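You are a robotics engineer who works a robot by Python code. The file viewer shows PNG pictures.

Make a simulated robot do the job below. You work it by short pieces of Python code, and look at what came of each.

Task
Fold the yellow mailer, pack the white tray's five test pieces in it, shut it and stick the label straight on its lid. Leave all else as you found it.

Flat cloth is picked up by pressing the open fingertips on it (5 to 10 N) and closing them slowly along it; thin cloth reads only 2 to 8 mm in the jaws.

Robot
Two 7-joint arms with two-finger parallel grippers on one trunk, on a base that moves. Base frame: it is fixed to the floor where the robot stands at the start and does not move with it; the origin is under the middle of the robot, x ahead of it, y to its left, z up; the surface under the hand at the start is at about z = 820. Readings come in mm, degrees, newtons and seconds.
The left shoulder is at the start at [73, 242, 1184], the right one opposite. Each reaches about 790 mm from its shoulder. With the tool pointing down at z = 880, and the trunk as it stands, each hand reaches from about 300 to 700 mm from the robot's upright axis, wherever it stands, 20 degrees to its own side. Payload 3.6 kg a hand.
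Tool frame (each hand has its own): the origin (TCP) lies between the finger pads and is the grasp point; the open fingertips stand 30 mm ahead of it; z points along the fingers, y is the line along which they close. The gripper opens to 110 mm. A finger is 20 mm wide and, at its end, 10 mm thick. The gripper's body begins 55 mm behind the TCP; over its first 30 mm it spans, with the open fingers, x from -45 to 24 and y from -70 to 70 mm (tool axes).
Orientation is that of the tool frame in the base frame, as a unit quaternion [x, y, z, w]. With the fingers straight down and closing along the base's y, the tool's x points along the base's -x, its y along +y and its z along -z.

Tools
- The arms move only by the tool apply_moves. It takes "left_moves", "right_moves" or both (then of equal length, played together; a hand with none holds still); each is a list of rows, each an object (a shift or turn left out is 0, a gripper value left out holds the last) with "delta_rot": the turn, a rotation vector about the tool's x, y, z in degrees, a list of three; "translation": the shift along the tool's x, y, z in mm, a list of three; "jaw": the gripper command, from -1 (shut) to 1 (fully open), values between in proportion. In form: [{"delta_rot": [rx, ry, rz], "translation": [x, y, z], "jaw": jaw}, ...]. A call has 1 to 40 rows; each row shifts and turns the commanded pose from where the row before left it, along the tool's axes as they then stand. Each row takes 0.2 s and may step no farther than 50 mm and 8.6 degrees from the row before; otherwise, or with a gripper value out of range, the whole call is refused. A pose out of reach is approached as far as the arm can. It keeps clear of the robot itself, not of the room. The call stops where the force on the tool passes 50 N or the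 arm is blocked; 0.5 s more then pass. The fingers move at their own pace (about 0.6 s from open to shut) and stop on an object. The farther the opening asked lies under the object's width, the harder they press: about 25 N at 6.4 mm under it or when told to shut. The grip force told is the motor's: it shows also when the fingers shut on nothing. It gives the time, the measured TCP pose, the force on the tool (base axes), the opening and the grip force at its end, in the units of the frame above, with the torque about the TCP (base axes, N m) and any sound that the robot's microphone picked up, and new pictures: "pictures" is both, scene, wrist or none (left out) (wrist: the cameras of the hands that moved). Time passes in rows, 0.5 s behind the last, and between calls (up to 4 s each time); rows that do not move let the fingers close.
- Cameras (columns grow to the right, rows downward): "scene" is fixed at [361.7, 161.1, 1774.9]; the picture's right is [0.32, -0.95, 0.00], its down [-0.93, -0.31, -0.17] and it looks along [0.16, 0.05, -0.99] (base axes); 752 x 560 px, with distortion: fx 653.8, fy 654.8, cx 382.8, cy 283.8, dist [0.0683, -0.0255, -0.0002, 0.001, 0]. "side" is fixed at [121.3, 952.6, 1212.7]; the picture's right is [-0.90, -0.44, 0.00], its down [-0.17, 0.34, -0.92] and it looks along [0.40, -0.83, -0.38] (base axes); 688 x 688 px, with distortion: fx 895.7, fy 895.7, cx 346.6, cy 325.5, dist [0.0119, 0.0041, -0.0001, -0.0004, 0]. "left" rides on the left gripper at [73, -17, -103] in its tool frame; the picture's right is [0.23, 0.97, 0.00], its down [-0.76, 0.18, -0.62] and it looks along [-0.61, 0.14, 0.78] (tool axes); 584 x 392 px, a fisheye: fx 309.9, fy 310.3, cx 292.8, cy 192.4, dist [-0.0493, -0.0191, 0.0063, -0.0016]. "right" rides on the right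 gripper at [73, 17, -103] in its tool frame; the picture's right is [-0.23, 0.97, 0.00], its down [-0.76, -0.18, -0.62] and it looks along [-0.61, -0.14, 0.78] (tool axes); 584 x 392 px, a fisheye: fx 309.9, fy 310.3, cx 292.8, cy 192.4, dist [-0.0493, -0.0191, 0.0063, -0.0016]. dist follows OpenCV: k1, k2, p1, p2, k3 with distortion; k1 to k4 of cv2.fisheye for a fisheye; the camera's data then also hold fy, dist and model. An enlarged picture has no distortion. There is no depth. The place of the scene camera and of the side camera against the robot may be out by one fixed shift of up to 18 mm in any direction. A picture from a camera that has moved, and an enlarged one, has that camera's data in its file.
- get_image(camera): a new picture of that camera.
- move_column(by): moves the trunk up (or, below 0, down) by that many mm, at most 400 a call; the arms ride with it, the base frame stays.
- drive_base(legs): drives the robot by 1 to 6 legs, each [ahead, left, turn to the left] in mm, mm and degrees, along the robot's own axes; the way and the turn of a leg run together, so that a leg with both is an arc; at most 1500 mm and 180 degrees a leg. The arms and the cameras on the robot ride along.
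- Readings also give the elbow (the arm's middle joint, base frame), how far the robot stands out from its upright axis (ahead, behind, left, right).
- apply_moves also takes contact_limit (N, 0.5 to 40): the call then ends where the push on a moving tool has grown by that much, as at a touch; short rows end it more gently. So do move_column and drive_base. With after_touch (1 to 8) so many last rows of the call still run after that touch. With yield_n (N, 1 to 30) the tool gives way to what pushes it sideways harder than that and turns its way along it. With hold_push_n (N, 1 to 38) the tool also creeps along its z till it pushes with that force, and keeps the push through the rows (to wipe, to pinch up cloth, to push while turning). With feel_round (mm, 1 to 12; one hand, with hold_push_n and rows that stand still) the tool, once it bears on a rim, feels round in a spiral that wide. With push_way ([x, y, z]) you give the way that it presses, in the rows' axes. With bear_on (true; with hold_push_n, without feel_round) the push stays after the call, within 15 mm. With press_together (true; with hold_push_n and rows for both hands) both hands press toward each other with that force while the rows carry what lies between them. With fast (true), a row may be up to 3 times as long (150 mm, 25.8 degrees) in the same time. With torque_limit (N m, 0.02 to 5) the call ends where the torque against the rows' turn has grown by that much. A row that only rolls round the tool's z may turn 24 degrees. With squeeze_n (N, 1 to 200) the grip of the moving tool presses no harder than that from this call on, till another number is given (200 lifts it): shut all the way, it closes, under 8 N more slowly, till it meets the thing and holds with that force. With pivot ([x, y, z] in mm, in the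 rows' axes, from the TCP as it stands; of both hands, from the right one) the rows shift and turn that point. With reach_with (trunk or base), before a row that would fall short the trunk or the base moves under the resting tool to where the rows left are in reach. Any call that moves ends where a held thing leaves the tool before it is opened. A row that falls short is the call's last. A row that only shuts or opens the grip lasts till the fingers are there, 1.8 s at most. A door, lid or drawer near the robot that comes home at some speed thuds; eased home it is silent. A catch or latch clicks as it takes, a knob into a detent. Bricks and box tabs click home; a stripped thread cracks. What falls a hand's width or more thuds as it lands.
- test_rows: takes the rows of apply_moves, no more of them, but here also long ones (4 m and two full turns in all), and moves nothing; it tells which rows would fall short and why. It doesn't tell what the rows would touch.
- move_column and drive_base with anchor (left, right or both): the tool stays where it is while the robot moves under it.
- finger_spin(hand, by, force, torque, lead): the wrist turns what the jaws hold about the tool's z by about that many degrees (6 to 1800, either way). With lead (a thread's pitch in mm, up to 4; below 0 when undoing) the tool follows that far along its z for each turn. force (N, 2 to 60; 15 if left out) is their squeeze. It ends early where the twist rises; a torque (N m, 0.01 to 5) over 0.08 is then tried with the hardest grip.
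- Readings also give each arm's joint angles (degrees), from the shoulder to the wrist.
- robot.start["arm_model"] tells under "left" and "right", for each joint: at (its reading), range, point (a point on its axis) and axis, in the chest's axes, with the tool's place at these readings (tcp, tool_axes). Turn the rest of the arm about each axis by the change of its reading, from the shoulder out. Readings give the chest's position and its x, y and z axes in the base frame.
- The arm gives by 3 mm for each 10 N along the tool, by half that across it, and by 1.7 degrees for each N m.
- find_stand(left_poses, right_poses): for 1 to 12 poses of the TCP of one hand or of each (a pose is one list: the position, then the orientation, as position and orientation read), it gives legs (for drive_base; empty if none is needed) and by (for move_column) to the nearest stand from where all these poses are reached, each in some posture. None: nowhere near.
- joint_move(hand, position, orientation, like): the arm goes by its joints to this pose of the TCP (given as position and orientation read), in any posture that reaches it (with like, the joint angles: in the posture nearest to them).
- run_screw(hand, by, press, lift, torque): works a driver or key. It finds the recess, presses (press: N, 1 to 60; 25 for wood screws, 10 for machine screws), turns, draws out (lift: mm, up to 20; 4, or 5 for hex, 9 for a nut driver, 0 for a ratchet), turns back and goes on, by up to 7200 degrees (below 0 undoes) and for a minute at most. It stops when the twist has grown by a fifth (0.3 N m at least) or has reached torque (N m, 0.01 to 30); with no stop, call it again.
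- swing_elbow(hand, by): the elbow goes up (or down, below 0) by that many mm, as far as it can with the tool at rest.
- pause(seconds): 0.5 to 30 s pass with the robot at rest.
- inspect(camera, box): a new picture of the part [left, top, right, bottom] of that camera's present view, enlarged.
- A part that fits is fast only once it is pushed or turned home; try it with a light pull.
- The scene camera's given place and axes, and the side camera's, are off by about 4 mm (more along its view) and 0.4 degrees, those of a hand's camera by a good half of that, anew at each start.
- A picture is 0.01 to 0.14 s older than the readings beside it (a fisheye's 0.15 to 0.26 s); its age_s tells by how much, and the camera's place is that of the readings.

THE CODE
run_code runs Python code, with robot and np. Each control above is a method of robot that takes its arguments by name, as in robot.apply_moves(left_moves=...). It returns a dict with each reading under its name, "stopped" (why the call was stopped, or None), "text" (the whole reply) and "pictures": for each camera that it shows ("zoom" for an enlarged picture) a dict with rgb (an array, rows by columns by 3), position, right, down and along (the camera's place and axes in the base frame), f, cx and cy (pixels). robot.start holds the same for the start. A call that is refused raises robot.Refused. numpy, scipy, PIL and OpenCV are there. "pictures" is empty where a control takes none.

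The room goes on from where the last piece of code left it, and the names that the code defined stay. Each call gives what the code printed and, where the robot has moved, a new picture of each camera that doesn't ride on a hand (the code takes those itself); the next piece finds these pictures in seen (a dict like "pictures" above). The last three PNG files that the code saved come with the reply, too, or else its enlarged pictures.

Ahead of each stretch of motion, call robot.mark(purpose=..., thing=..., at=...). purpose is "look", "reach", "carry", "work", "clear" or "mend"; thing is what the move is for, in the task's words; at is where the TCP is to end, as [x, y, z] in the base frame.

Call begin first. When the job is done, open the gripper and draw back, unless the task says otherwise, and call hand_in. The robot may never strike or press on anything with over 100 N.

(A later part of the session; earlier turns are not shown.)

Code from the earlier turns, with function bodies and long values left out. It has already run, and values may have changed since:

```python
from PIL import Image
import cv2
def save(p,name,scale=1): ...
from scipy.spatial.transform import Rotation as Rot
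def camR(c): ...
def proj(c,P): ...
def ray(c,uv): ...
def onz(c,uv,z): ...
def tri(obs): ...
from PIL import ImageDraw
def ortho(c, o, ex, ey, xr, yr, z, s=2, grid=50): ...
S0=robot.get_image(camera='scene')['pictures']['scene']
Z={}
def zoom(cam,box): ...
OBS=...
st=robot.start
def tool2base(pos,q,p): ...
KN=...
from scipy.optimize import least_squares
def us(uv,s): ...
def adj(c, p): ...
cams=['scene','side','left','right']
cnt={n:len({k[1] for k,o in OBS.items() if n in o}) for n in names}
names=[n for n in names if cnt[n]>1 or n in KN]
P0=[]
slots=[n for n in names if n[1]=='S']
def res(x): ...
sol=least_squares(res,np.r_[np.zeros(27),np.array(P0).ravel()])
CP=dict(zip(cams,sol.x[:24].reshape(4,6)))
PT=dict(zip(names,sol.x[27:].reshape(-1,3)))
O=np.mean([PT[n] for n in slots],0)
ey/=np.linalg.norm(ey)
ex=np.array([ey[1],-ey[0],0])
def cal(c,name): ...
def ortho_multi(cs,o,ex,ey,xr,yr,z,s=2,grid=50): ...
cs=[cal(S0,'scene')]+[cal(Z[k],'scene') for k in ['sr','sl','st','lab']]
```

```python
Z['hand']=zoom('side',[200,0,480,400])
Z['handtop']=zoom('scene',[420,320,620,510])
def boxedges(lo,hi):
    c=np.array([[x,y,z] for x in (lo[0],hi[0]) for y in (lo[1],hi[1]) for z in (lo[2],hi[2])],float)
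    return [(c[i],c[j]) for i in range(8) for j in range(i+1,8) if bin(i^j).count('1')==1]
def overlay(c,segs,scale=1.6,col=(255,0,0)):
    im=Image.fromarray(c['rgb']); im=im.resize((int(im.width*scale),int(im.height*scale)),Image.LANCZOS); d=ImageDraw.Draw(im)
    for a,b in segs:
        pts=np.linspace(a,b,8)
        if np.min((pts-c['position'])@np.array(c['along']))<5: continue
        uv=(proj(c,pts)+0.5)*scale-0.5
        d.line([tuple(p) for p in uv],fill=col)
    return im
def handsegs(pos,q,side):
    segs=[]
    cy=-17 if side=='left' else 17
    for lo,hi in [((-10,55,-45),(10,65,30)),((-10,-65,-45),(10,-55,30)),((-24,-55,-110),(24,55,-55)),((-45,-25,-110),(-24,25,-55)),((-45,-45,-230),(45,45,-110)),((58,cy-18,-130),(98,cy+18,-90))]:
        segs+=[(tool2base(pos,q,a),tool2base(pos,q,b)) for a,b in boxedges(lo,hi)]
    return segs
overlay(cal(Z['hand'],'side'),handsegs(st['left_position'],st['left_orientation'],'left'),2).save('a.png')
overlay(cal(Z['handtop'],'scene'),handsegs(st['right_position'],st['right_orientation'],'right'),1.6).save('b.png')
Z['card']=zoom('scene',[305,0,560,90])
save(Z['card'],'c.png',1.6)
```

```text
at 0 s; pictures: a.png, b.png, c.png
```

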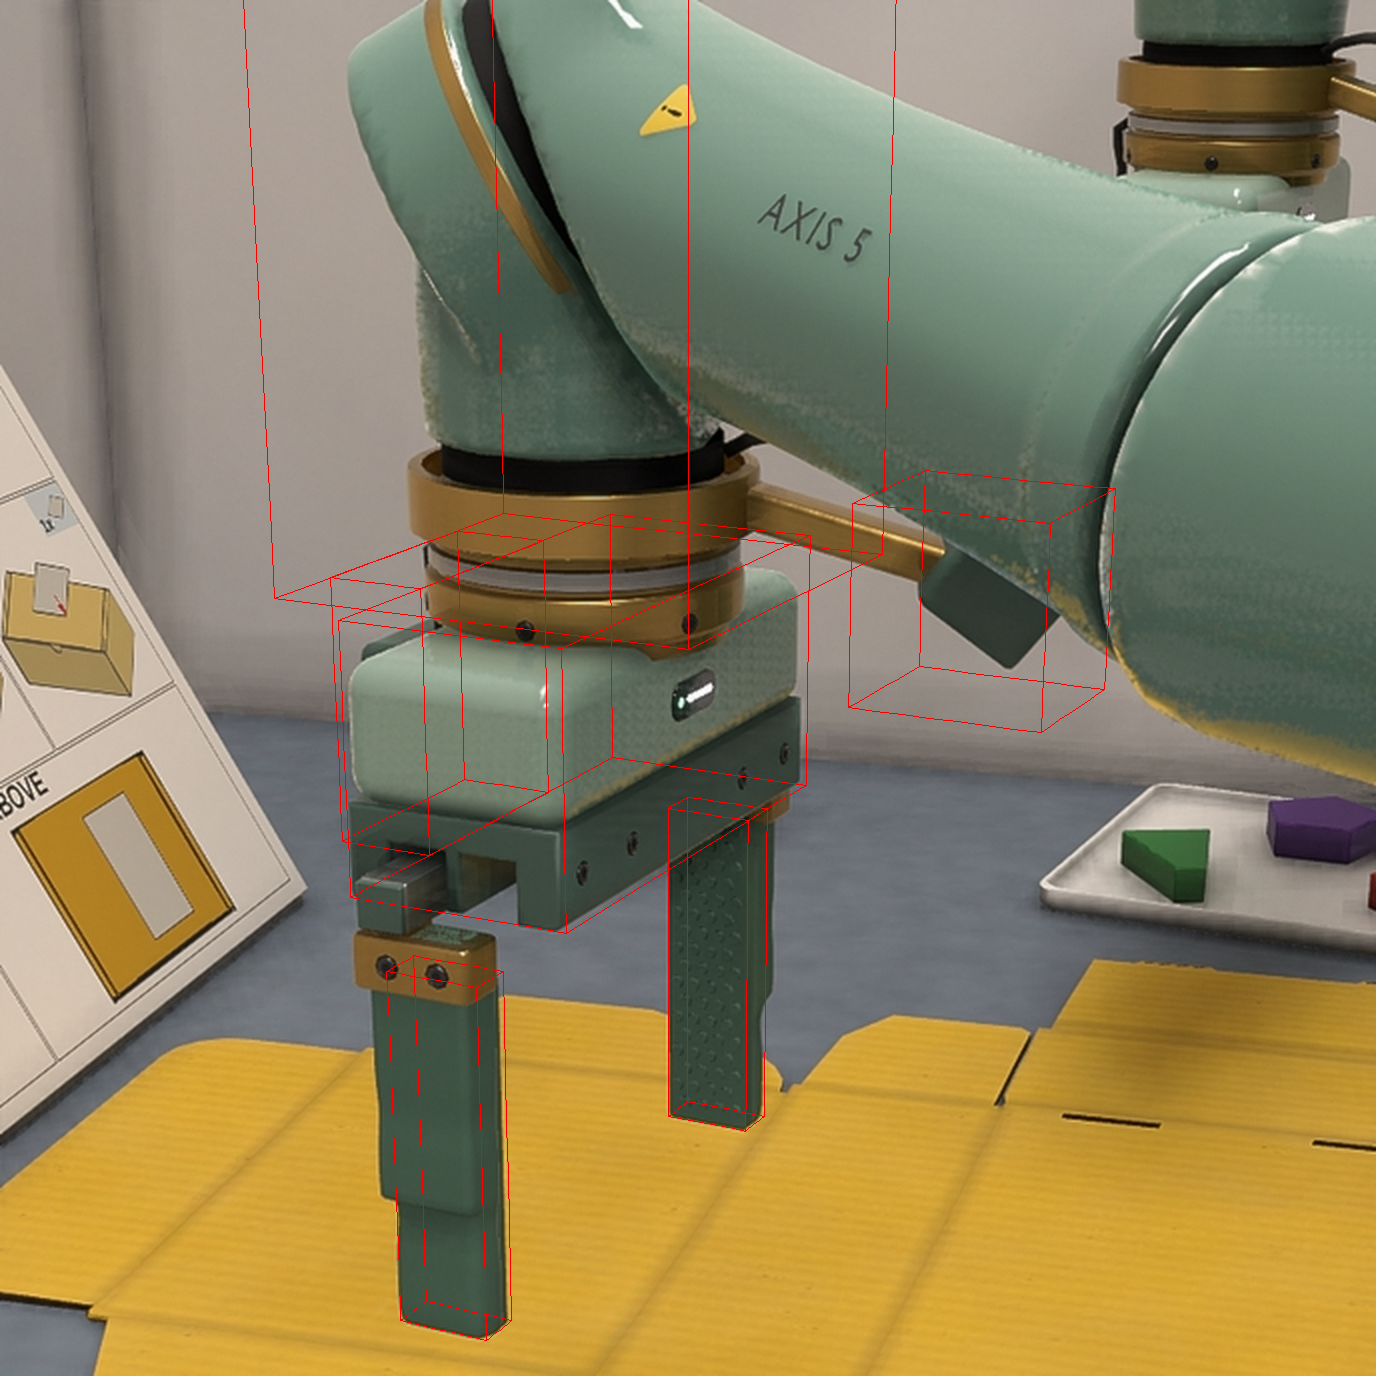

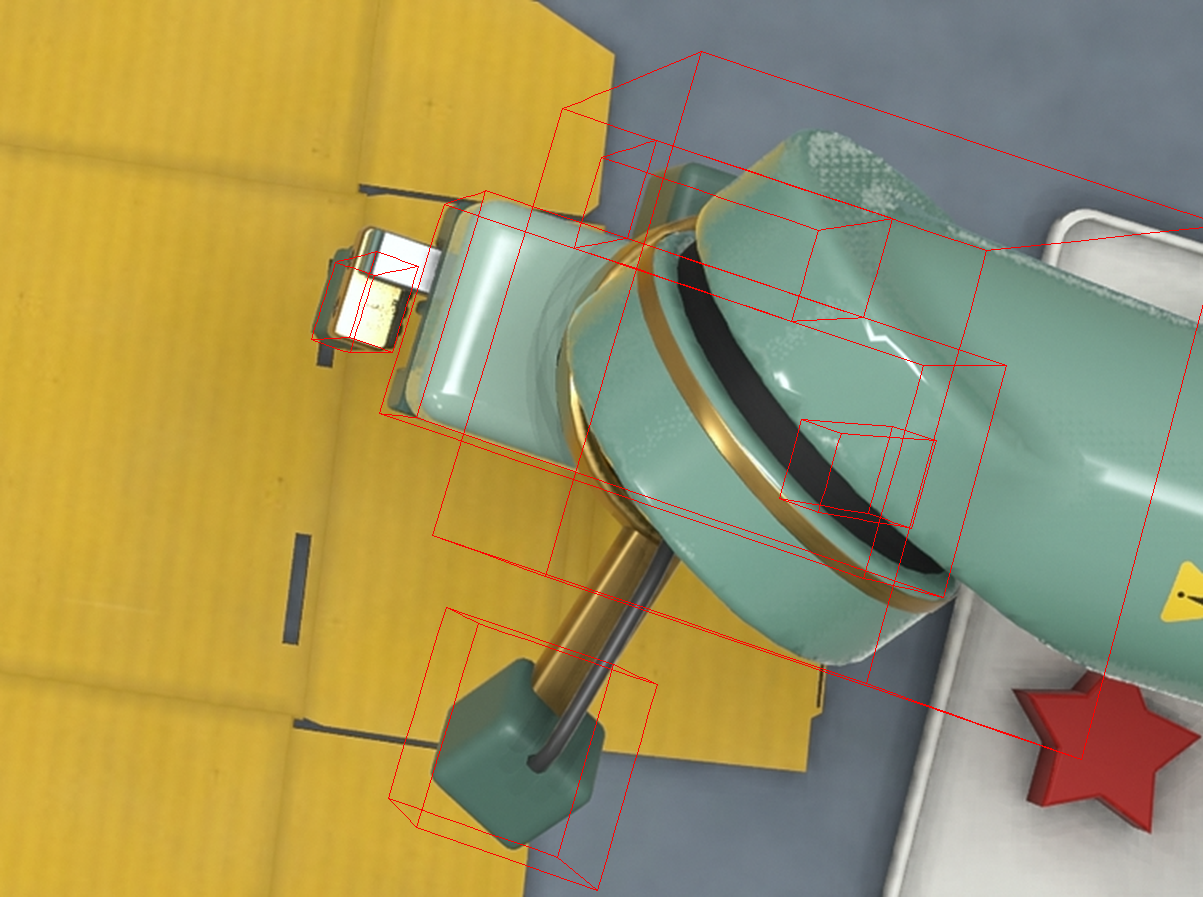

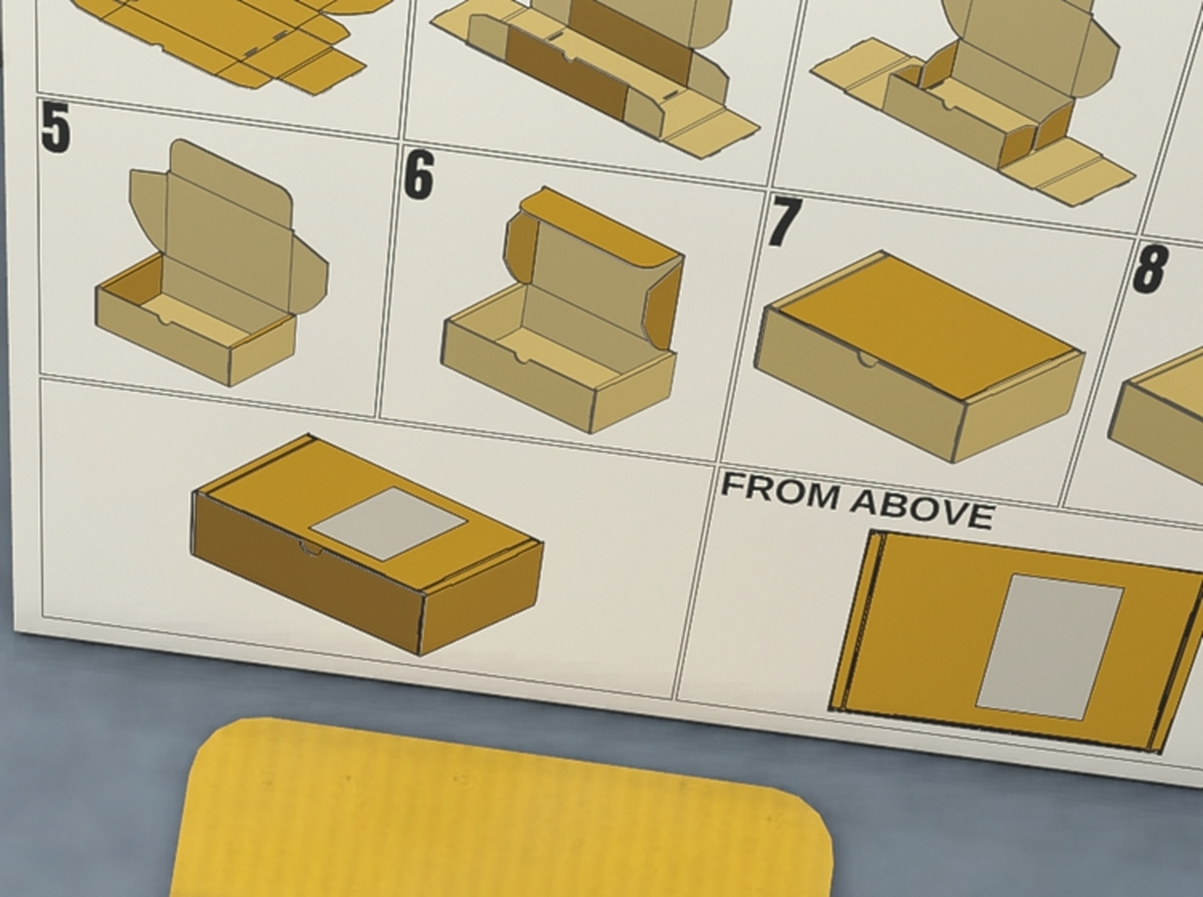

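```python
AM=robot.start['arm_model']
def rv(a,deg): 
    a=np.array(a,float); return Rot.from_rotvec(a/np.linalg.norm(a)*np.radians(deg)).as_matrix()
def fk(side,q,chest):
    m=AM[side]; R=np.eye(3); t=np.zeros(3); pts=[]
    for i in range(7):
        p=np.array(m['point'][i]); pts.append(R@p+t)
        Ri=rv(m['axis'][i],q[i]-m['at'][i]); t=t+R@(p-Ri@p); R=R@Ri
    tcp=R@np.array(m['tcp'])+t; Rt=R@np.array(m['tool_axes']).T
    cp,cR=chest
    return cp+cR@tcp, cR@Rt, np.array([cp+cR@p for p in pts])
def chest_of(r): return np.array(r['chest position'],float), np.array(r['chest axes'],float).T
for s in ['left','right']:
    p,R,pts=fk(s,st[s+'_joint angles'],chest_of(st)); print(p.round(1),R.round(3).tolist(),pts.round(0).tolist())
# box frame
ZT=819.5
class Fr:
    def __init__(s,o,yaw): s.o=np.array(o,float); s.yaw=yaw; s.R=rv([0,0,1],yaw)
    def P(s,p): return s.o+np.array(p,float)@s.R.T
    def inv(s,p): return (np.array(p,float)-s.o)@s.R
BF=Fr([O[0],O[1],ZT],10.3)
R0d=np.diag([-1.,1,-1])
def ori(yaw=0,pitch=0,lean=0):
    # in box frame. yaw about the vertical first; pitch>0: top toward -u (points ahead); lean>0: top toward +v
    return rv([1,0,0],-lean)@rv([0,1,0],-pitch)@rv([0,0,1],yaw)@R0d
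def tipPose(tip,Rb,off=(0,0,30),F=None):
    F=F or BF
    return F.P(np.array(tip,float)-Rb@np.array(off,float)), F.R@Rb
def plist(pose): return list(map(float,pose[0]))+list(map(float,Rot.from_matrix(pose[1]).as_quat()))
print(ori(pitch=30)[:,2],ori(lean=30)[:,2])
tests={
 'front':([tipPose((0,40,3),ori(pitch=20))],[tipPose((-160,-80,1),ori())]),
 'back':([tipPose((0,40,3),ori(pitch=30))],[tipPose((296,-135,1),ori())]),
 'both':([tipPose((0,40,3),ori(pitch=30))],[tipPose((296,-135,1),ori()),tipPose((-160,-80,1),ori())]),
 'both2':([tipPose((0,40,3),ori(pitch=30))],[tipPose((230,-180,1),ori(pitch=20)),tipPose((-160,-80,1),ori())]),
 'sides':([tipPose((-20,278,1),ori())],[tipPose((0,-278,1),ori())]),
}
for k,(l,r_) in tests.items():
    res_=robot.find_stand(left_poses=[plist(p) for p in l],right_poses=[plist(p) for p in r_])
    print(k,res_['text'])
print(BF.inv([0,0,ZT]))
```

```text
[419.1 420.4 962.5] [[-1.0, 0.001, -0.001], [0.001, 1.0, 0.0], [0.001, 0.0, -1.0]] [[73.0, 174.0, 1184.0], [73.0, 242.0, 1184.0], [90.0, 332.0, 1163.0], [157.0, 536.0, 1115.0], [251.0, 516.0, 1123.0], [419.0, 420.0, 1153.0], [419.0, 420.0, 1098.0]]
[ 411.    24.7 1015.7] [[-1.0, 0.001, 0.0], [0.001, 1.0, 0.0], [-0.0, 0.001, -1.0]] [[73.0, -173.0, 1184.0], [73.0, -241.0, 1184.0], [164.0, -255.0, 1203.0], [380.0, -260.0, 1245.0], [409.0, -169.0, 1236.0], [411.0, 25.0, 1206.0], [411.0, 25.0, 1151.0]]
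[ 0.5        0.        -0.8660254] [ 0.        -0.5       -0.8660254]
front legs: []
by: 100.0
back legs: [[0.0, 0.0, 60.0]]
by: 0.0
both legs: [[0.0, 0.0, 60.0]]
by: 100.0
both2 legs: [[-75.0, 75.0, 0.0], [0.0, 0.0, 30.0]]
by: 0.0
sides legs: []
by: 0.0
[-382.43923078 -105.62641517    0.        ]
at 0 s; pictures: scene, side
```

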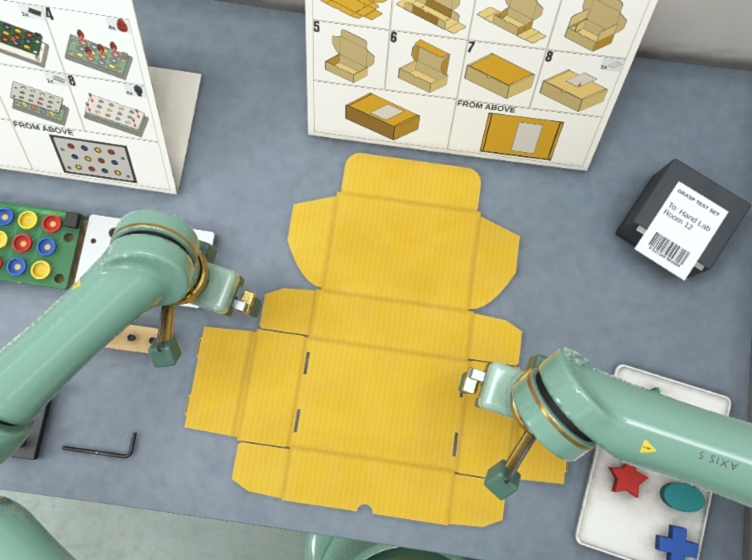

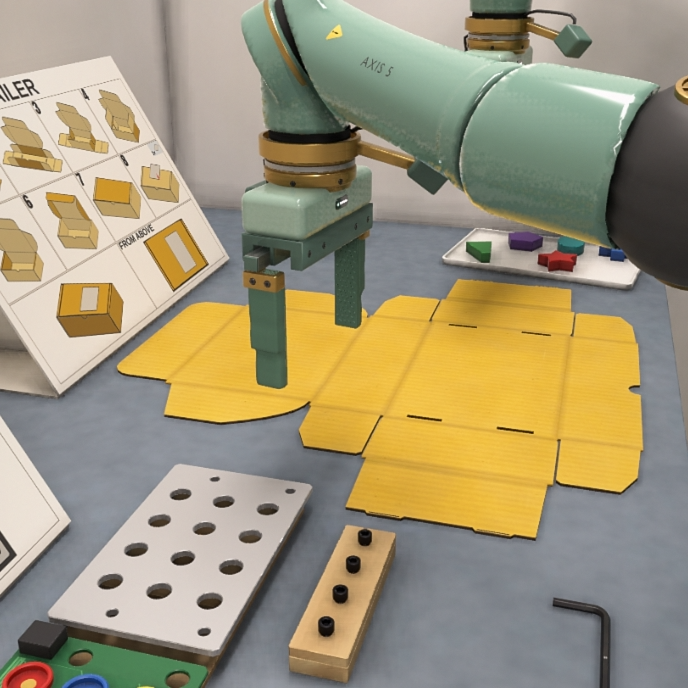

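```python
tgt=BF.P((-450,-10,0))[:2]-np.array([0.5,-2.0])
al=rv([0,0,1],-5.2)[:2,:2]@tgt
print(tgt,al)
robot.mark(purpose='reach',thing='yellow mailer',at=[float(x) for x in BF.P((0,40,35))])
r=robot.drive_base(legs=[[float(al[0]),float(al[1]),10.2]],anchor='left')
print(r['text']); LAST=r
```

```text
[-84.07024485  84.00538393] [-76.11062054  91.27915446]
time: 2.9
left_position: [418.8, 418.8, 962.6]
left_orientation: [-0.001, 1.0, 0.002, 0.0]
left_ft_force: [0.1, -0.8, 0.2]
left_ft_torque: [-0.02, -0.02, 0.01]
left_opening: 110.0
left_grasp_force: 0.1
left_joint angles: [70.8, 33.5, -51.1, 85.1, 117.4, -139.8, 83.0]
left_elbow: [164.5, 531.5, 1070.9]
right_position: [316.5, 179.6, 1015.1]
right_orientation: [-0.087, 0.996, 0.0, -0.001]
right_ft_force: [0.5, 0.2, 0.1]
right_ft_torque: [0.03, -0.02, 0.01]
right_opening: 109.7
right_grasp_force: 0.1
right_joint angles: [110.7, 8.8, -99.0, 100.1, -108.8, 97.2, -120.1]
right_elbow: [337.3, -107.5, 1245.2]
trunk travel left (down, up): [-300.0, 464.0]
robot x, y, heading: [-85.9, 86.1, 10.0]
stands out: [606.0, 323.0, 475.0, 315.0]
chest position: [-31.7, 95.2, 1186.3]
chest axes: [[0.9739, 0.172, -0.1483], [-0.174, 0.9848, -0.0004], [0.146, 0.0262, 0.9889]]
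at 3 s; pictures: scene, side
```

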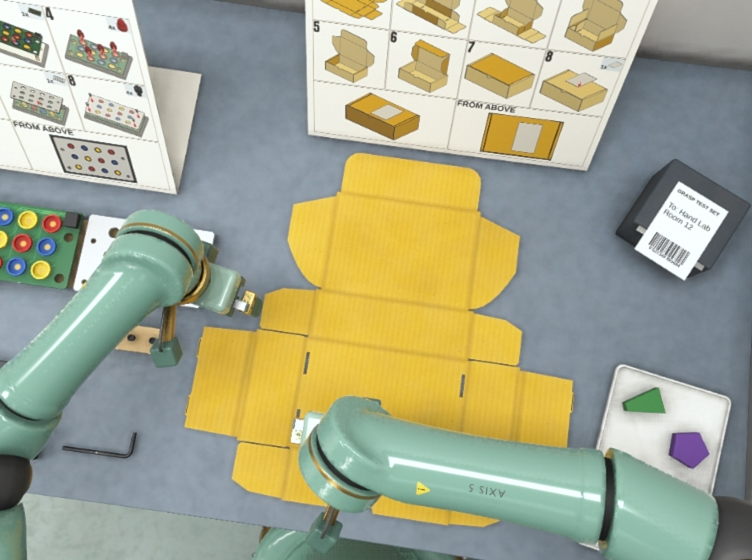

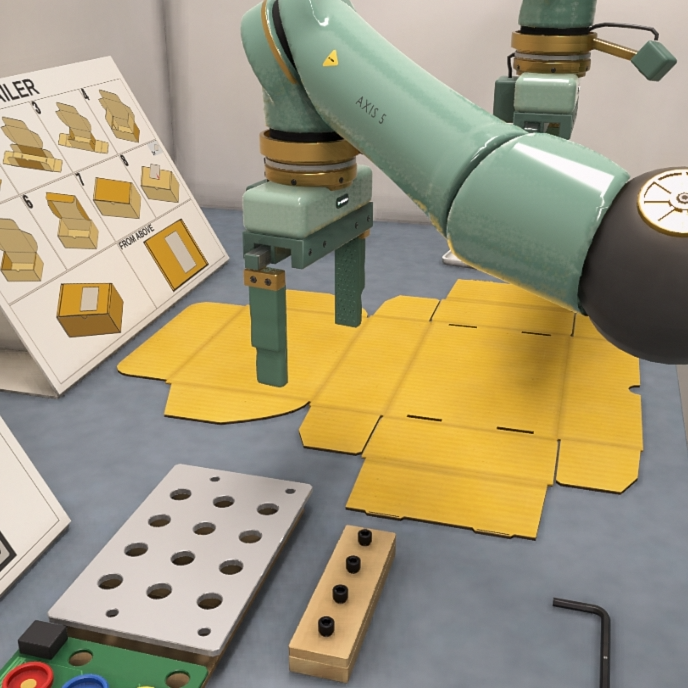

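```python
from scipy.spatial.transform import Slerp
SIDES=('left','right')
def meas(r,s): return np.array(r[s+'_position'],float), Rot.from_quat(r[s+'_orientation']).as_matrix()
CMD={s:meas(LAST,s) for s in SIDES}
JAW={'left':1.0,'right':1.0}
def jaw_of(mm): return float(np.clip(mm/55.-1,-1,1))
def ang(Ra,Rb): return np.degrees(np.linalg.norm(Rot.from_matrix(Ra.T@Rb).as_rotvec()))
def lerp(a,b,t):
    d=Rot.from_matrix(a[1].T@b[1]).as_rotvec()
    return a[0]+(b[0]-a[0])*t, a[1]@Rot.from_rotvec(d*t).as_matrix()
def seg(a,b,step=35,astep=7.5,n=None):
    n=n or max(1,int(np.ceil(max(np.linalg.norm(b[0]-a[0])/step,ang(a[1],b[1])/astep)-1e-9)))
    return [lerp(a,b,(i+1)/n) for i in range(n)]
def flow(start,wps,step=35,astep=7.5,n=None,blend=0.5,ease=True):
    # rounded path through way-points, evenly timed
    P=[start]+list(wps); dense=[]
    pts=[]
    for i in range(len(P)-1): pts.append((P[i],P[i+1]))
    cur=P[0]; dense=[cur]
    for i in range(1,len(P)):
        if i<len(P)-1 and blend>0:
            la=np.linalg.norm(P[i][0]-P[i-1][0])+1e-6; lb=np.linalg.norm(P[i+1][0]-P[i][0])+1e-6
            rad=blend*min(la,lb)
            A=lerp(P[i],P[i-1],rad/la); B=lerp(P[i],P[i+1],rad/lb)
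            dense+=seg(cur,A,n=30)
            for t in np.linspace(0,1,21)[1:]: dense.append(lerp(lerp(A,P[i],t),lerp(P[i],B,t),t))
            cur=B
        else:
            dense+=seg(cur,P[i],n=30); cur=P[i]
    c=np.r_[0,np.cumsum([max(np.linalg.norm(b[0]-a[0])/step,ang(a[1],b[1])/astep)+1e-9 for a,b in zip(dense,dense[1:])])]
    nmin=max(1,int(np.ceil(c[-1]+(1 if ease and c[-1]>2 else 0)-1e-6))); n=max(n or 0,nmin)
    wts=np.ones(n)
    if ease and n>3: wts[0]=wts[-1]=0.5
    out=[]
    for x in np.cumsum(wts)/wts.sum()*c[-1]:
        j=min(np.searchsorted(c,x),len(c)-1); j=max(j,1)
        out.append(lerp(dense[j-1],dense[j],min(1,(x-c[j-1])/(c[j]-c[j-1]))))
    return out
def mkrows(start,poses,jaws=None):
    rows=[]; p,R=start
    for i,(p2,R2) in enumerate(poses):
        row={'translation':[float(x) for x in R.T@(p2-p)],'delta_rot':[float(x) for x in np.degrees(Rot.from_matrix(R.T@R2).as_rotvec())]}
        if jaws is not None:
            j=jaws[i] if hasattr(jaws,'__len__') else jaws
            if j is not None: row['jaw']=float(j)
        rows.append(row); p,R=p2,R2
    return rows
def tipof(pose,F=None): return (F or BF).inv(pose[0]+pose[1]@np.array([0,0,30.]))
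def report(r,sides=SIDES):
    for s in sides:
        m=meas(r,s)
        print(' ',s,'tip',tipof(m).round(1),'err',((m[0]-CMD[s][0])@BF.R).round(1),'%.1f deg'%ang(m[1],CMD[s][1]),'F',(np.array(r[s+'_ft_force'])@BF.R).round(1),'T',(np.array(r[s+'_ft_torque'])@BF.R).round(2),'open',r[s+'_opening'],'grip',r[s+'_grasp_force'],'q',r[s+'_joint angles'])
    extra=[l for l in r['text'].split('\n') if not l.startswith(('left_','right_','trunk','robot x','stands','chest'))]
    print('  stopped:',r['stopped'],extra)
def go(left=None,right=None,lj=None,rj=None,test=False,quiet=False,**kw):
    global LAST
    paths={'left':left,'right':right}; jw={'left':lj,'right':rj}
    n=max(len(p) for p in paths.values() if p)
    a={}
    for s in SIDES:
        if paths[s]:
            paths[s]=list(paths[s])+[paths[s][-1]]*(n-len(paths[s]))
            j=jw[s]
            if hasattr(j,'__len__'): j=list(j)+[j[-1]]*(n-len(j))
            a[s+'_moves']=mkrows(CMD[s],paths[s],j)
    if test:
        t=robot.test_rows(**a); print('test',n,'rows:',t['text']); return t
    r=robot.apply_moves(**a,**kw); LAST=r
    for s in SIDES:
        if paths[s]:
            if r['stopped'] or 'hold_push_n' in kw or 'yield_n' in kw: CMD[s]=meas(r,s)
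            else: CMD[s]=paths[s][-1]
    if not quiet: report(r,[s for s in SIDES if paths[s]])
    return r
def sync(s,r=None): CMD[s]=meas(r or LAST,s)
# ---- box model
PAN={ # name: parent, hinge point(u,v), hinge dir (positive folds up), polygon
'base':(None,None,None,[(-76.5,-119),(76.5,-119),(76.5,119),(-76.5,119)]),
'front':('base',(-76.5,0),(0,1),[(-76.5,-115.7),(-76.5,115.7),(-147.7,115.7),(-147.7,-115.7)]),
'back':('base',(76.5,0),(0,-1),[(76.5,-115.7),(76.5,115.7),(147.8,115.7),(147.8,-115.7)]),
'lid':('back',(147.8,0),(0,-1),[(147.8,-107.7),(147.8,107.7),(297.5,107.7),(297.5,-107.7)]),
'tuck':('lid',(297.5,0),(0,-1),[(297.5,-102.7),(297.5,102.7),(341,102.7),(349,101),(356,96.5),(361,89),(362.7,81),(362.7,-81),(361,-89),(356,-96.5),(349,-101),(341,-102.7)])}
for nm,g in (('L',1),('R',-1)):
    PAN['dust'+nm]=('lid',(0,107.7*g),(g,0),[(u,v*g) for u,v in [(150.8,107.7),(152.6,118),(158,128),(167,138.5),(180,149),(196,159.5),(214,169.2),(269.2,169.2),(291,107.7)]])
    PAN['earF'+nm]=('front',(0,115.7*g),(g,0),[(u,v*g) for u,v in [(-80,115.7),(-80,184),(-84,187.8),(-129.7,187.8),(-142.5,162.6),(-145.7,115.7)]])
    PAN['earB'+nm]=('back',(0,115.7*g),(g,0),[(u,v*g) for u,v in [(80,115.7),(80,184),(84,187.8),(129.7,187.8),(142.5,162.6),(145.7,115.7)]])
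    PAN['out'+nm]=('base',(0,119*g),(g,0),[(u,v*g) for u,v in [(-77,119),(77,119),(78,190.5),(-78,190.5)]])
    PAN['sp'+nm]=('out'+nm,(0,190.5*g),(g,0),[(u,v*g) for u,v in [(-74,190.5),(74,190.5),(74,197.5),(-74,197.5)]])
    PAN['in'+nm]=('sp'+nm,(0,197.5*g),(g,0),[(u,v*g) for u,v in [(-74,197.5),(74,197.5),(70.8,265.8),(-70.8,265.8)]])
ANG={k:0. for k in PAN}
def panT(name,A=None):
    A=A or ANG; par,h,d,poly=PAN[name]
    if par is None: return np.eye(3),np.zeros(3)
    Rp,tp=panT(par,A); h=np.array([h[0],h[1],1.5]); R=rv([d[0],d[1],0],A[name])
    return Rp@R, Rp@(h-R@h)+tp
def panP(name,uv,A=None,n=0):
    R,t=panT(name,A); return R@np.array([uv[0],uv[1],1.5+n])+t
def boxsegs(A=None,F=None,n=0):
    F=F or BF; out=[]
    for k,v in PAN.items():
        P=[F.P(panP(k,p,A,n)) for p in v[3]]; out+=list(zip(P,P[1:]+P[:1]))
    return out
def pancloud(name,A=None,d=4):
    poly=np.array(PAN[name][3],np.float32)
    if name not in _PC:
        lo,hi=poly.min(0),poly.max(0)
        g=[(u,v) for u in np.arange(lo[0],hi[0],d) for v in np.arange(lo[1],hi[1],d) if cv2.pointPolygonTest(poly,(float(u),float(v)),False)>=0]
        for a,b in zip(poly,np.roll(poly,-1,0)): g+=list(np.linspace(a,b,int(np.linalg.norm(a-b)/2)+2))
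        _PC[name]=np.c_[np.array(g),np.full(len(g),1.5)]
    R,t=panT(name,A); return _PC[name]@R.T+t
_PC={}
def sdbox(P,lo,hi):
    lo=np.array(lo,float);hi=np.array(hi,float); q=np.abs(P-(lo+hi)/2)-(hi-lo)/2
    return np.linalg.norm(np.maximum(q,0),axis=1)+np.minimum(q.max(1),0)
def handparts(side,op):
    h=op/2; cy=-17 if side=='left' else 17
    return {'f+':((-10,h,5),(10,h+10,30)),'f-':((-10,-h-10,5),(10,-h,30)),'F+':((-11,h,-55),(11,h+15,5)),'F-':((-11,-h-15,-55),(11,-h,5)),
     'body':((-24,-55,-103),(24,55,-55)),'bulge':((-45,-23,-103),(-24,23,-57)),'cam':((62,cy-17,-128),(98,cy+17,-95)),'stalk':((30,min(0,cy)-5,-135),(70,max(0,cy)+5,-118))}
def handdist(P,pose,side,op):
    X=(P-pose[0])@pose[1]; out={k:sdbox(X,*b).min() for k,b in handparts(side,op).items()}
    rr=np.hypot(X[:,0],X[:,1]); out['neck']=np.hypot(np.maximum(rr-40,0),np.maximum(np.abs(X[:,2]+135)-32,0)).min()
    out['wrist']=(np.linalg.norm(X-[0,0,-195],axis=1)-60).min()
    return out
def handcloud(pose,side,op):
    pts=[]
    for lo,hi in handparts(side,op).values():
        for a,b in boxedges(lo,hi): pts+=list(np.linspace(a,b,6))
    for z in (-105,-135,-165):
        pts+=[(40*np.cos(t),40*np.sin(t),z) for t in np.linspace(0,2*np.pi,16)]
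    g=np.random.RandomState(0).randn(200,3); pts+=list(g/np.linalg.norm(g,axis=1,keepdims=True)*60+[0,0,-195])
    return np.array(pts)@pose[1].T+pose[0]
def clear(side,poses,op,As=None,other=None,thr=8,skip=()):
    worst={}
    for i,pose in enumerate(poses):
        A=As[i] if isinstance(As,list) else (As or ANG); o=op[i] if hasattr(op,'__len__') else op
        for k in PAN:
            if k in skip: continue
            for part,dv in handdist(BF.P(pancloud(k,A)),pose,side,o).items():
                dv-=1.5
                if dv<thr and dv<worst.get((k,part),(99,))[0]: worst[(k,part)]=(round(float(dv),1),i)
        hz=handcloud(pose,side,o)[:,2].min()-ZT
        if hz<thr and hz<worst.get('table',(99,))[0]: worst['table']=(round(float(hz),1),i)
        if other is not None:
            op2=other[0][min(i,len(other[0])-1)] if isinstance(other[0],list) else other[0]
            dv=min(handdist(handcloud(op2,'left' if side=='right' else 'right',other[1]),pose,side,o).values())
            if dv<worst.get('hand',(999,))[0]: worst['hand']=(round(float(dv),1),i)
    print('clear',side,worst)
holdL=tipPose((0,40,3+3.4+6),ori(lean=20))
pl=flow(CMD['left'],[tipPose((15,80,60),ori(lean=20)),holdL])
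preR=tipPose((-147.7-10-6,-60,6),ori())
pr=flow(CMD['right'],[tipPose((-160,-60,70),ori()),preR],n=len(pl))
pl=flow(CMD['left'],[tipPose((15,80,60),ori(lean=20)),holdL],n=len(pr))
go(pl,pr,-1,-1,test=True)
clear('left',pl,0,other=(pr,0)); clear('right',pr,0)
```

```text
test 8 rows: right hand would fall short: row 6 (row 6: the arm would meet the robot's body; short by 18.0 mm and 0.0 degrees; another posture of the arm reaches the last pose; with reach_with the robot looks for a place from which the rows are in reach)
clear left {'hand': (69.7, 7), ('base', 'f+'): (6.0, 7)}
clear right {('front', 'f+'): (6.0, 7), ('front', 'f-'): (6.0, 7), 'table': (6.0, 7)}
at 3 s; pictures: scene, side
```

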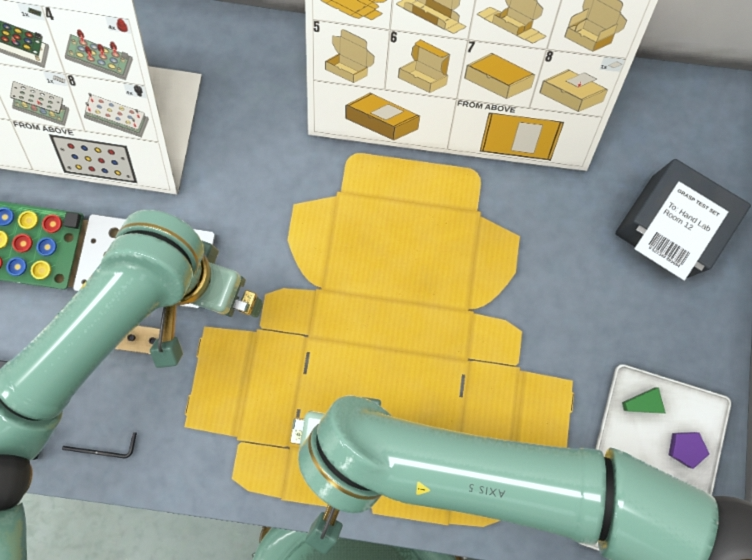

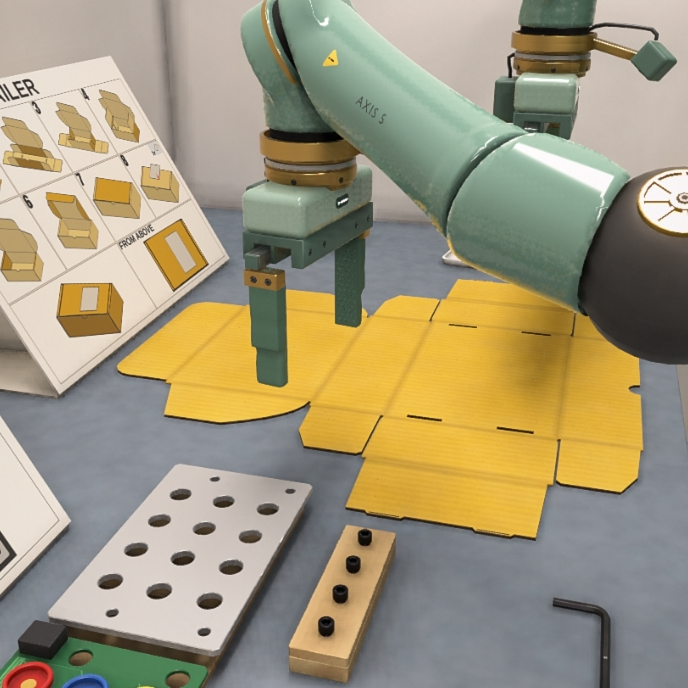

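```python
for yaw in (0,90,-90):
  for v in (-60,-80,-100):
    preR=tipPose((-147.7-10-6,v,2),ori(yaw=yaw))
    pr=flow(CMD['right'],[tipPose((-160,v,70),ori(yaw=yaw*0.8)),preR])
    print(yaw,v,end=' '); go(None,pr,None,-1,test=True)
```

```text
0 -60 test 8 rows: right hand would fall short: row 6 (row 6: the arm would meet the robot's body; short by 19.0 mm and 0.0 degrees; another posture of the arm reaches the last pose; with reach_with the robot looks for a place from which the rows are in reach)
0 -80 test 8 rows: every row is in reach
0 -100 test 9 rows: every row is in reach
90 -60 test 14 rows: every row is in reach
90 -80 test 14 rows: every row is in reach
90 -100 test 14 rows: every row is in reach
-90 -60 test 13 rows: every row is in reach
-90 -80 test 13 rows: every row is in reach
-90 -100 test 13 rows: every row is in reach
at 3 s; pictures: scene, side
```

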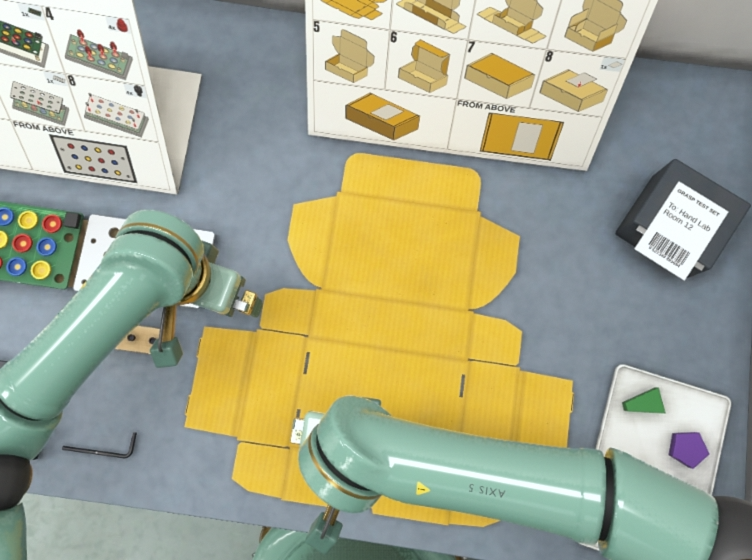

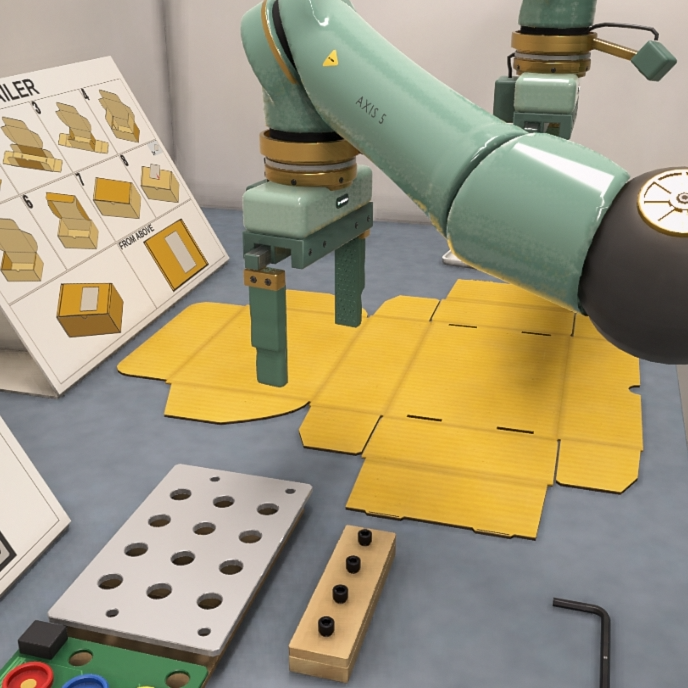

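```python
def mark(purpose,thing,pose): robot.mark(purpose=purpose,thing=thing,at=[float(x) for x in pose[0]])
holdL=tipPose((0,15,3+3.4+5),ori(lean=20))
preR=tipPose((-147.7-10-4,-90,5),ori())
pr=flow(CMD['right'],[tipPose((-160,-90,70),ori()),preR],n=9)
pl=flow(CMD['left'],[tipPose((12,50,60),ori(lean=20)),holdL],n=len(pr))
clear('left',pl,0,other=(pr,0))
t=go(pl,pr,-1,-1,test=True)
if 'every row' in t['text']:
    mark('reach','yellow mailer',preR)
    r=go(pl,pr,-1,-1,pictures='wrist')
    WL=cal(r['pictures']['left'],'left'); WR=cal(r['pictures']['right'],'right')
    overlay(WL,boxsegs(n=1.5),2).save('a.png'); overlay(WR,boxsegs(n=1.5),2).save('b.png')
```

```text
clear left {'hand': (72.7, 8), ('base', 'f+'): (5.0, 8), 'table': (8.0, 8)}
test 9 rows: every row is in reach
  left tip [-0.6 14.3 12.9] err [-0.5 -0.8  1.5] 0.4 deg F [-0.2  1.1 -0.6] T [ 0.01  0.02 -0.02] open 0.0 grip 19.4 q [47.8, 18.4, -50.8, 100.7, 92.1, -114.4, 96.4]
  right tip [-161.7  -90.     3.8] err [-0.1 -0.  -1.2] 0.4 deg F [-1.3  0.8  0.7] T [-0.02 -0.02  0.04] open 0.1 grip 19.5 q [94.2, 23.0, -117.6, 131.0, -137.7, 84.5, -91.6]
  stopped: None ['time: 5.8', "left joints allow a turn about the tool's z of: [260.0, -70.0]", "right joints allow a turn about the tool's z of: [290.0, -110.0]"]
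at 6 s; pictures: scene, side, a.png, b.png
```

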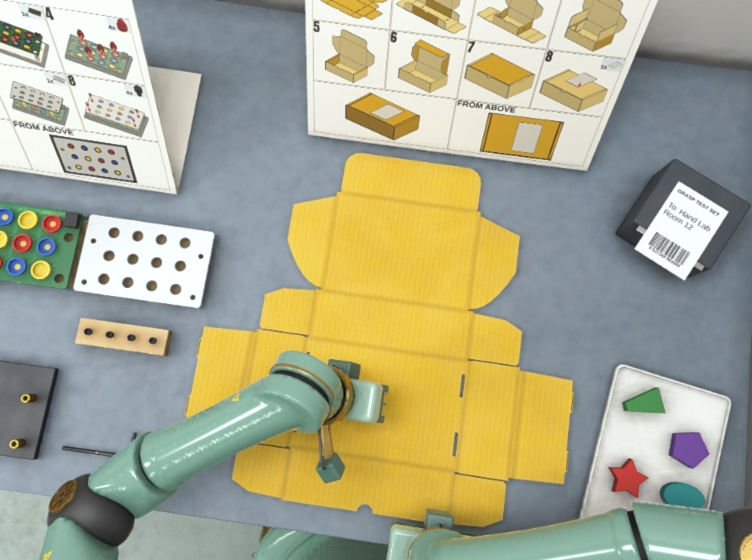

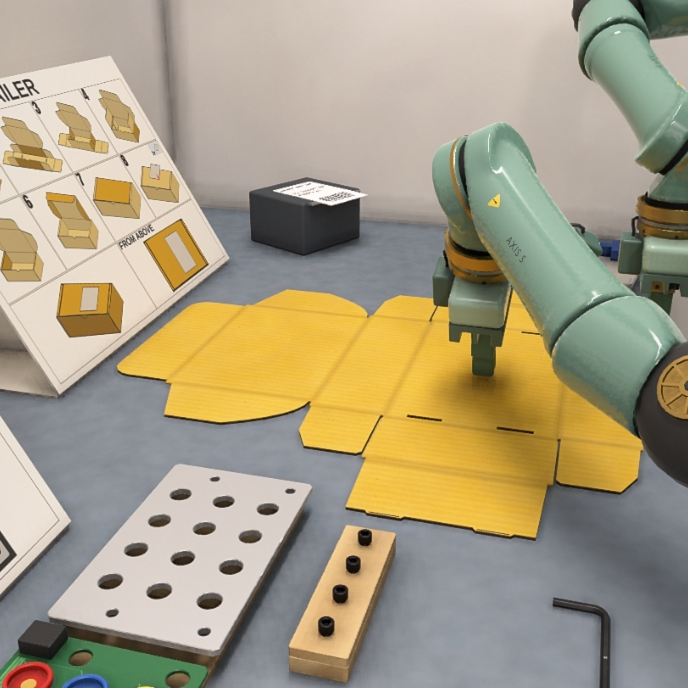

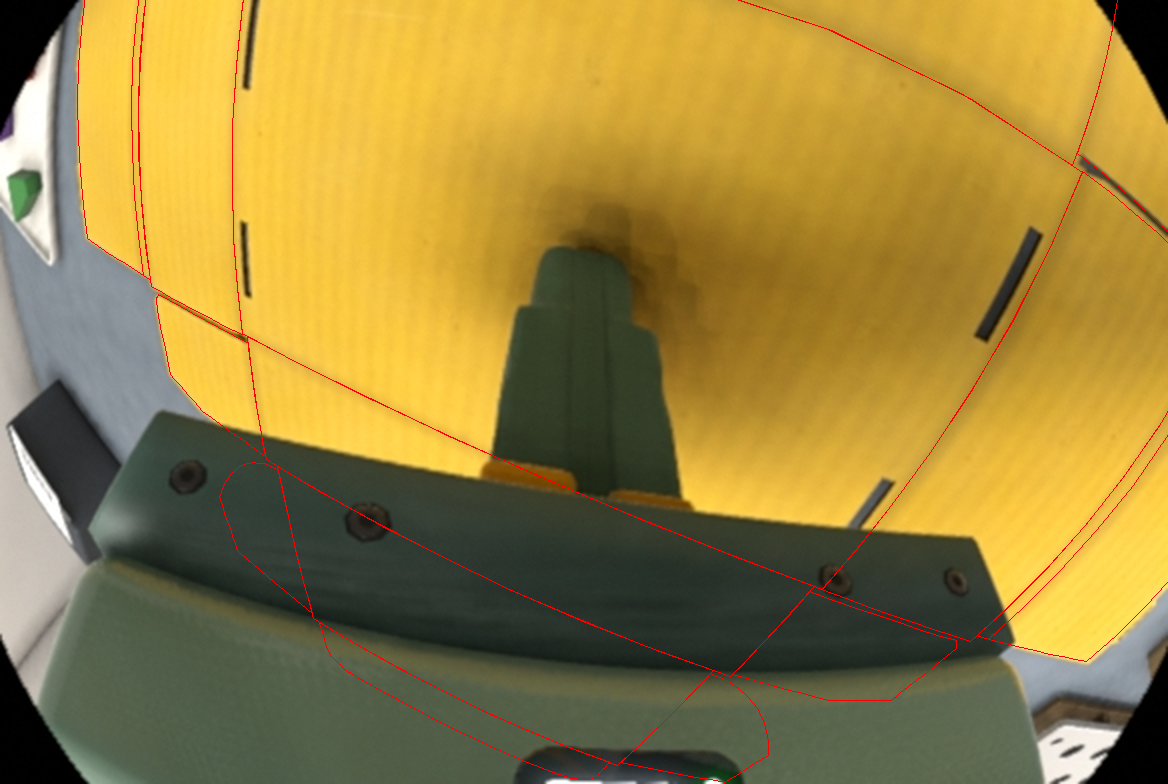

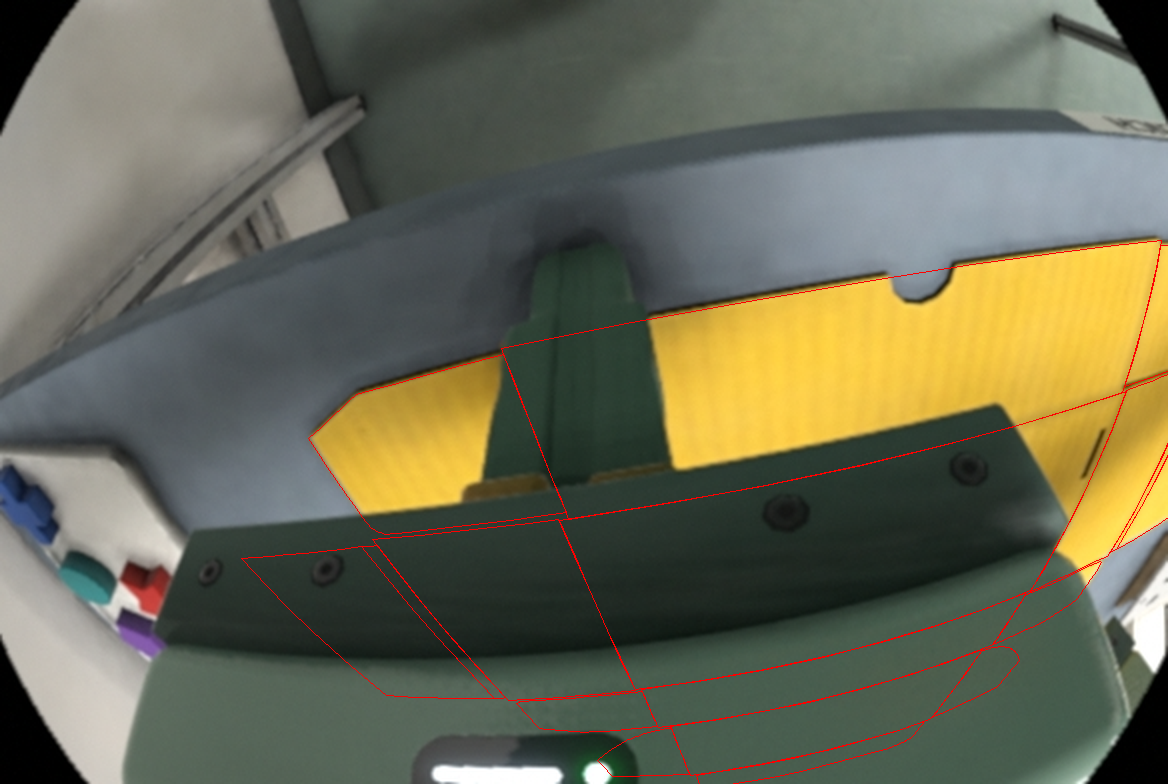

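```python
Z['disp']=zoom('side',[235,150,385,270]); save(Z['disp'],'a.png',1.6)
def still(n): return [{'translation':[0,0,0]} for _ in range(n)]
def bear(side,N=18,n=7,way=(0,0,-1),**kw):
    global LAST
    w=CMD[side][1].T@(BF.R@np.array(way,float))
    r=robot.apply_moves(**{side+'_moves':still(n)},hold_push_n=N,push_way=[float(x) for x in w],bear_on=True,**kw); LAST=r
    report(r); sync(side,r); return r
mark('work','yellow mailer (hold its base down)',tipPose((0,15,6),ori(lean=20)))
r=bear('left',18,7)
```

```text
left tip [ 1.3 14.   4.4] err [ 1.3 -1.  -7. ] 0.4 deg F [ 0.2  1.  18.9] T [ 0.01  0.01 -0.06] open 0.0 grip 19.2 q [46.8, 18.2, -50.6, 99.8, 90.3, -112.8, 94.3]
  right tip [-161.2  -90.2    3.7] err [ 0.4 -0.2 -1.3] 0.4 deg F [ 0.1 -0.1  0. ] T [ 0.01  0.03 -0.01] open 0.1 grip 20.0 q [94.2, 23.0, -117.6, 130.9, -137.7, 84.5, -91.6]
  stopped: None ['time: 7.5', "left joints allow a turn about the tool's z of: [260.0, -80.0]"]
at 8 s; pictures: scene, side, a.png
```

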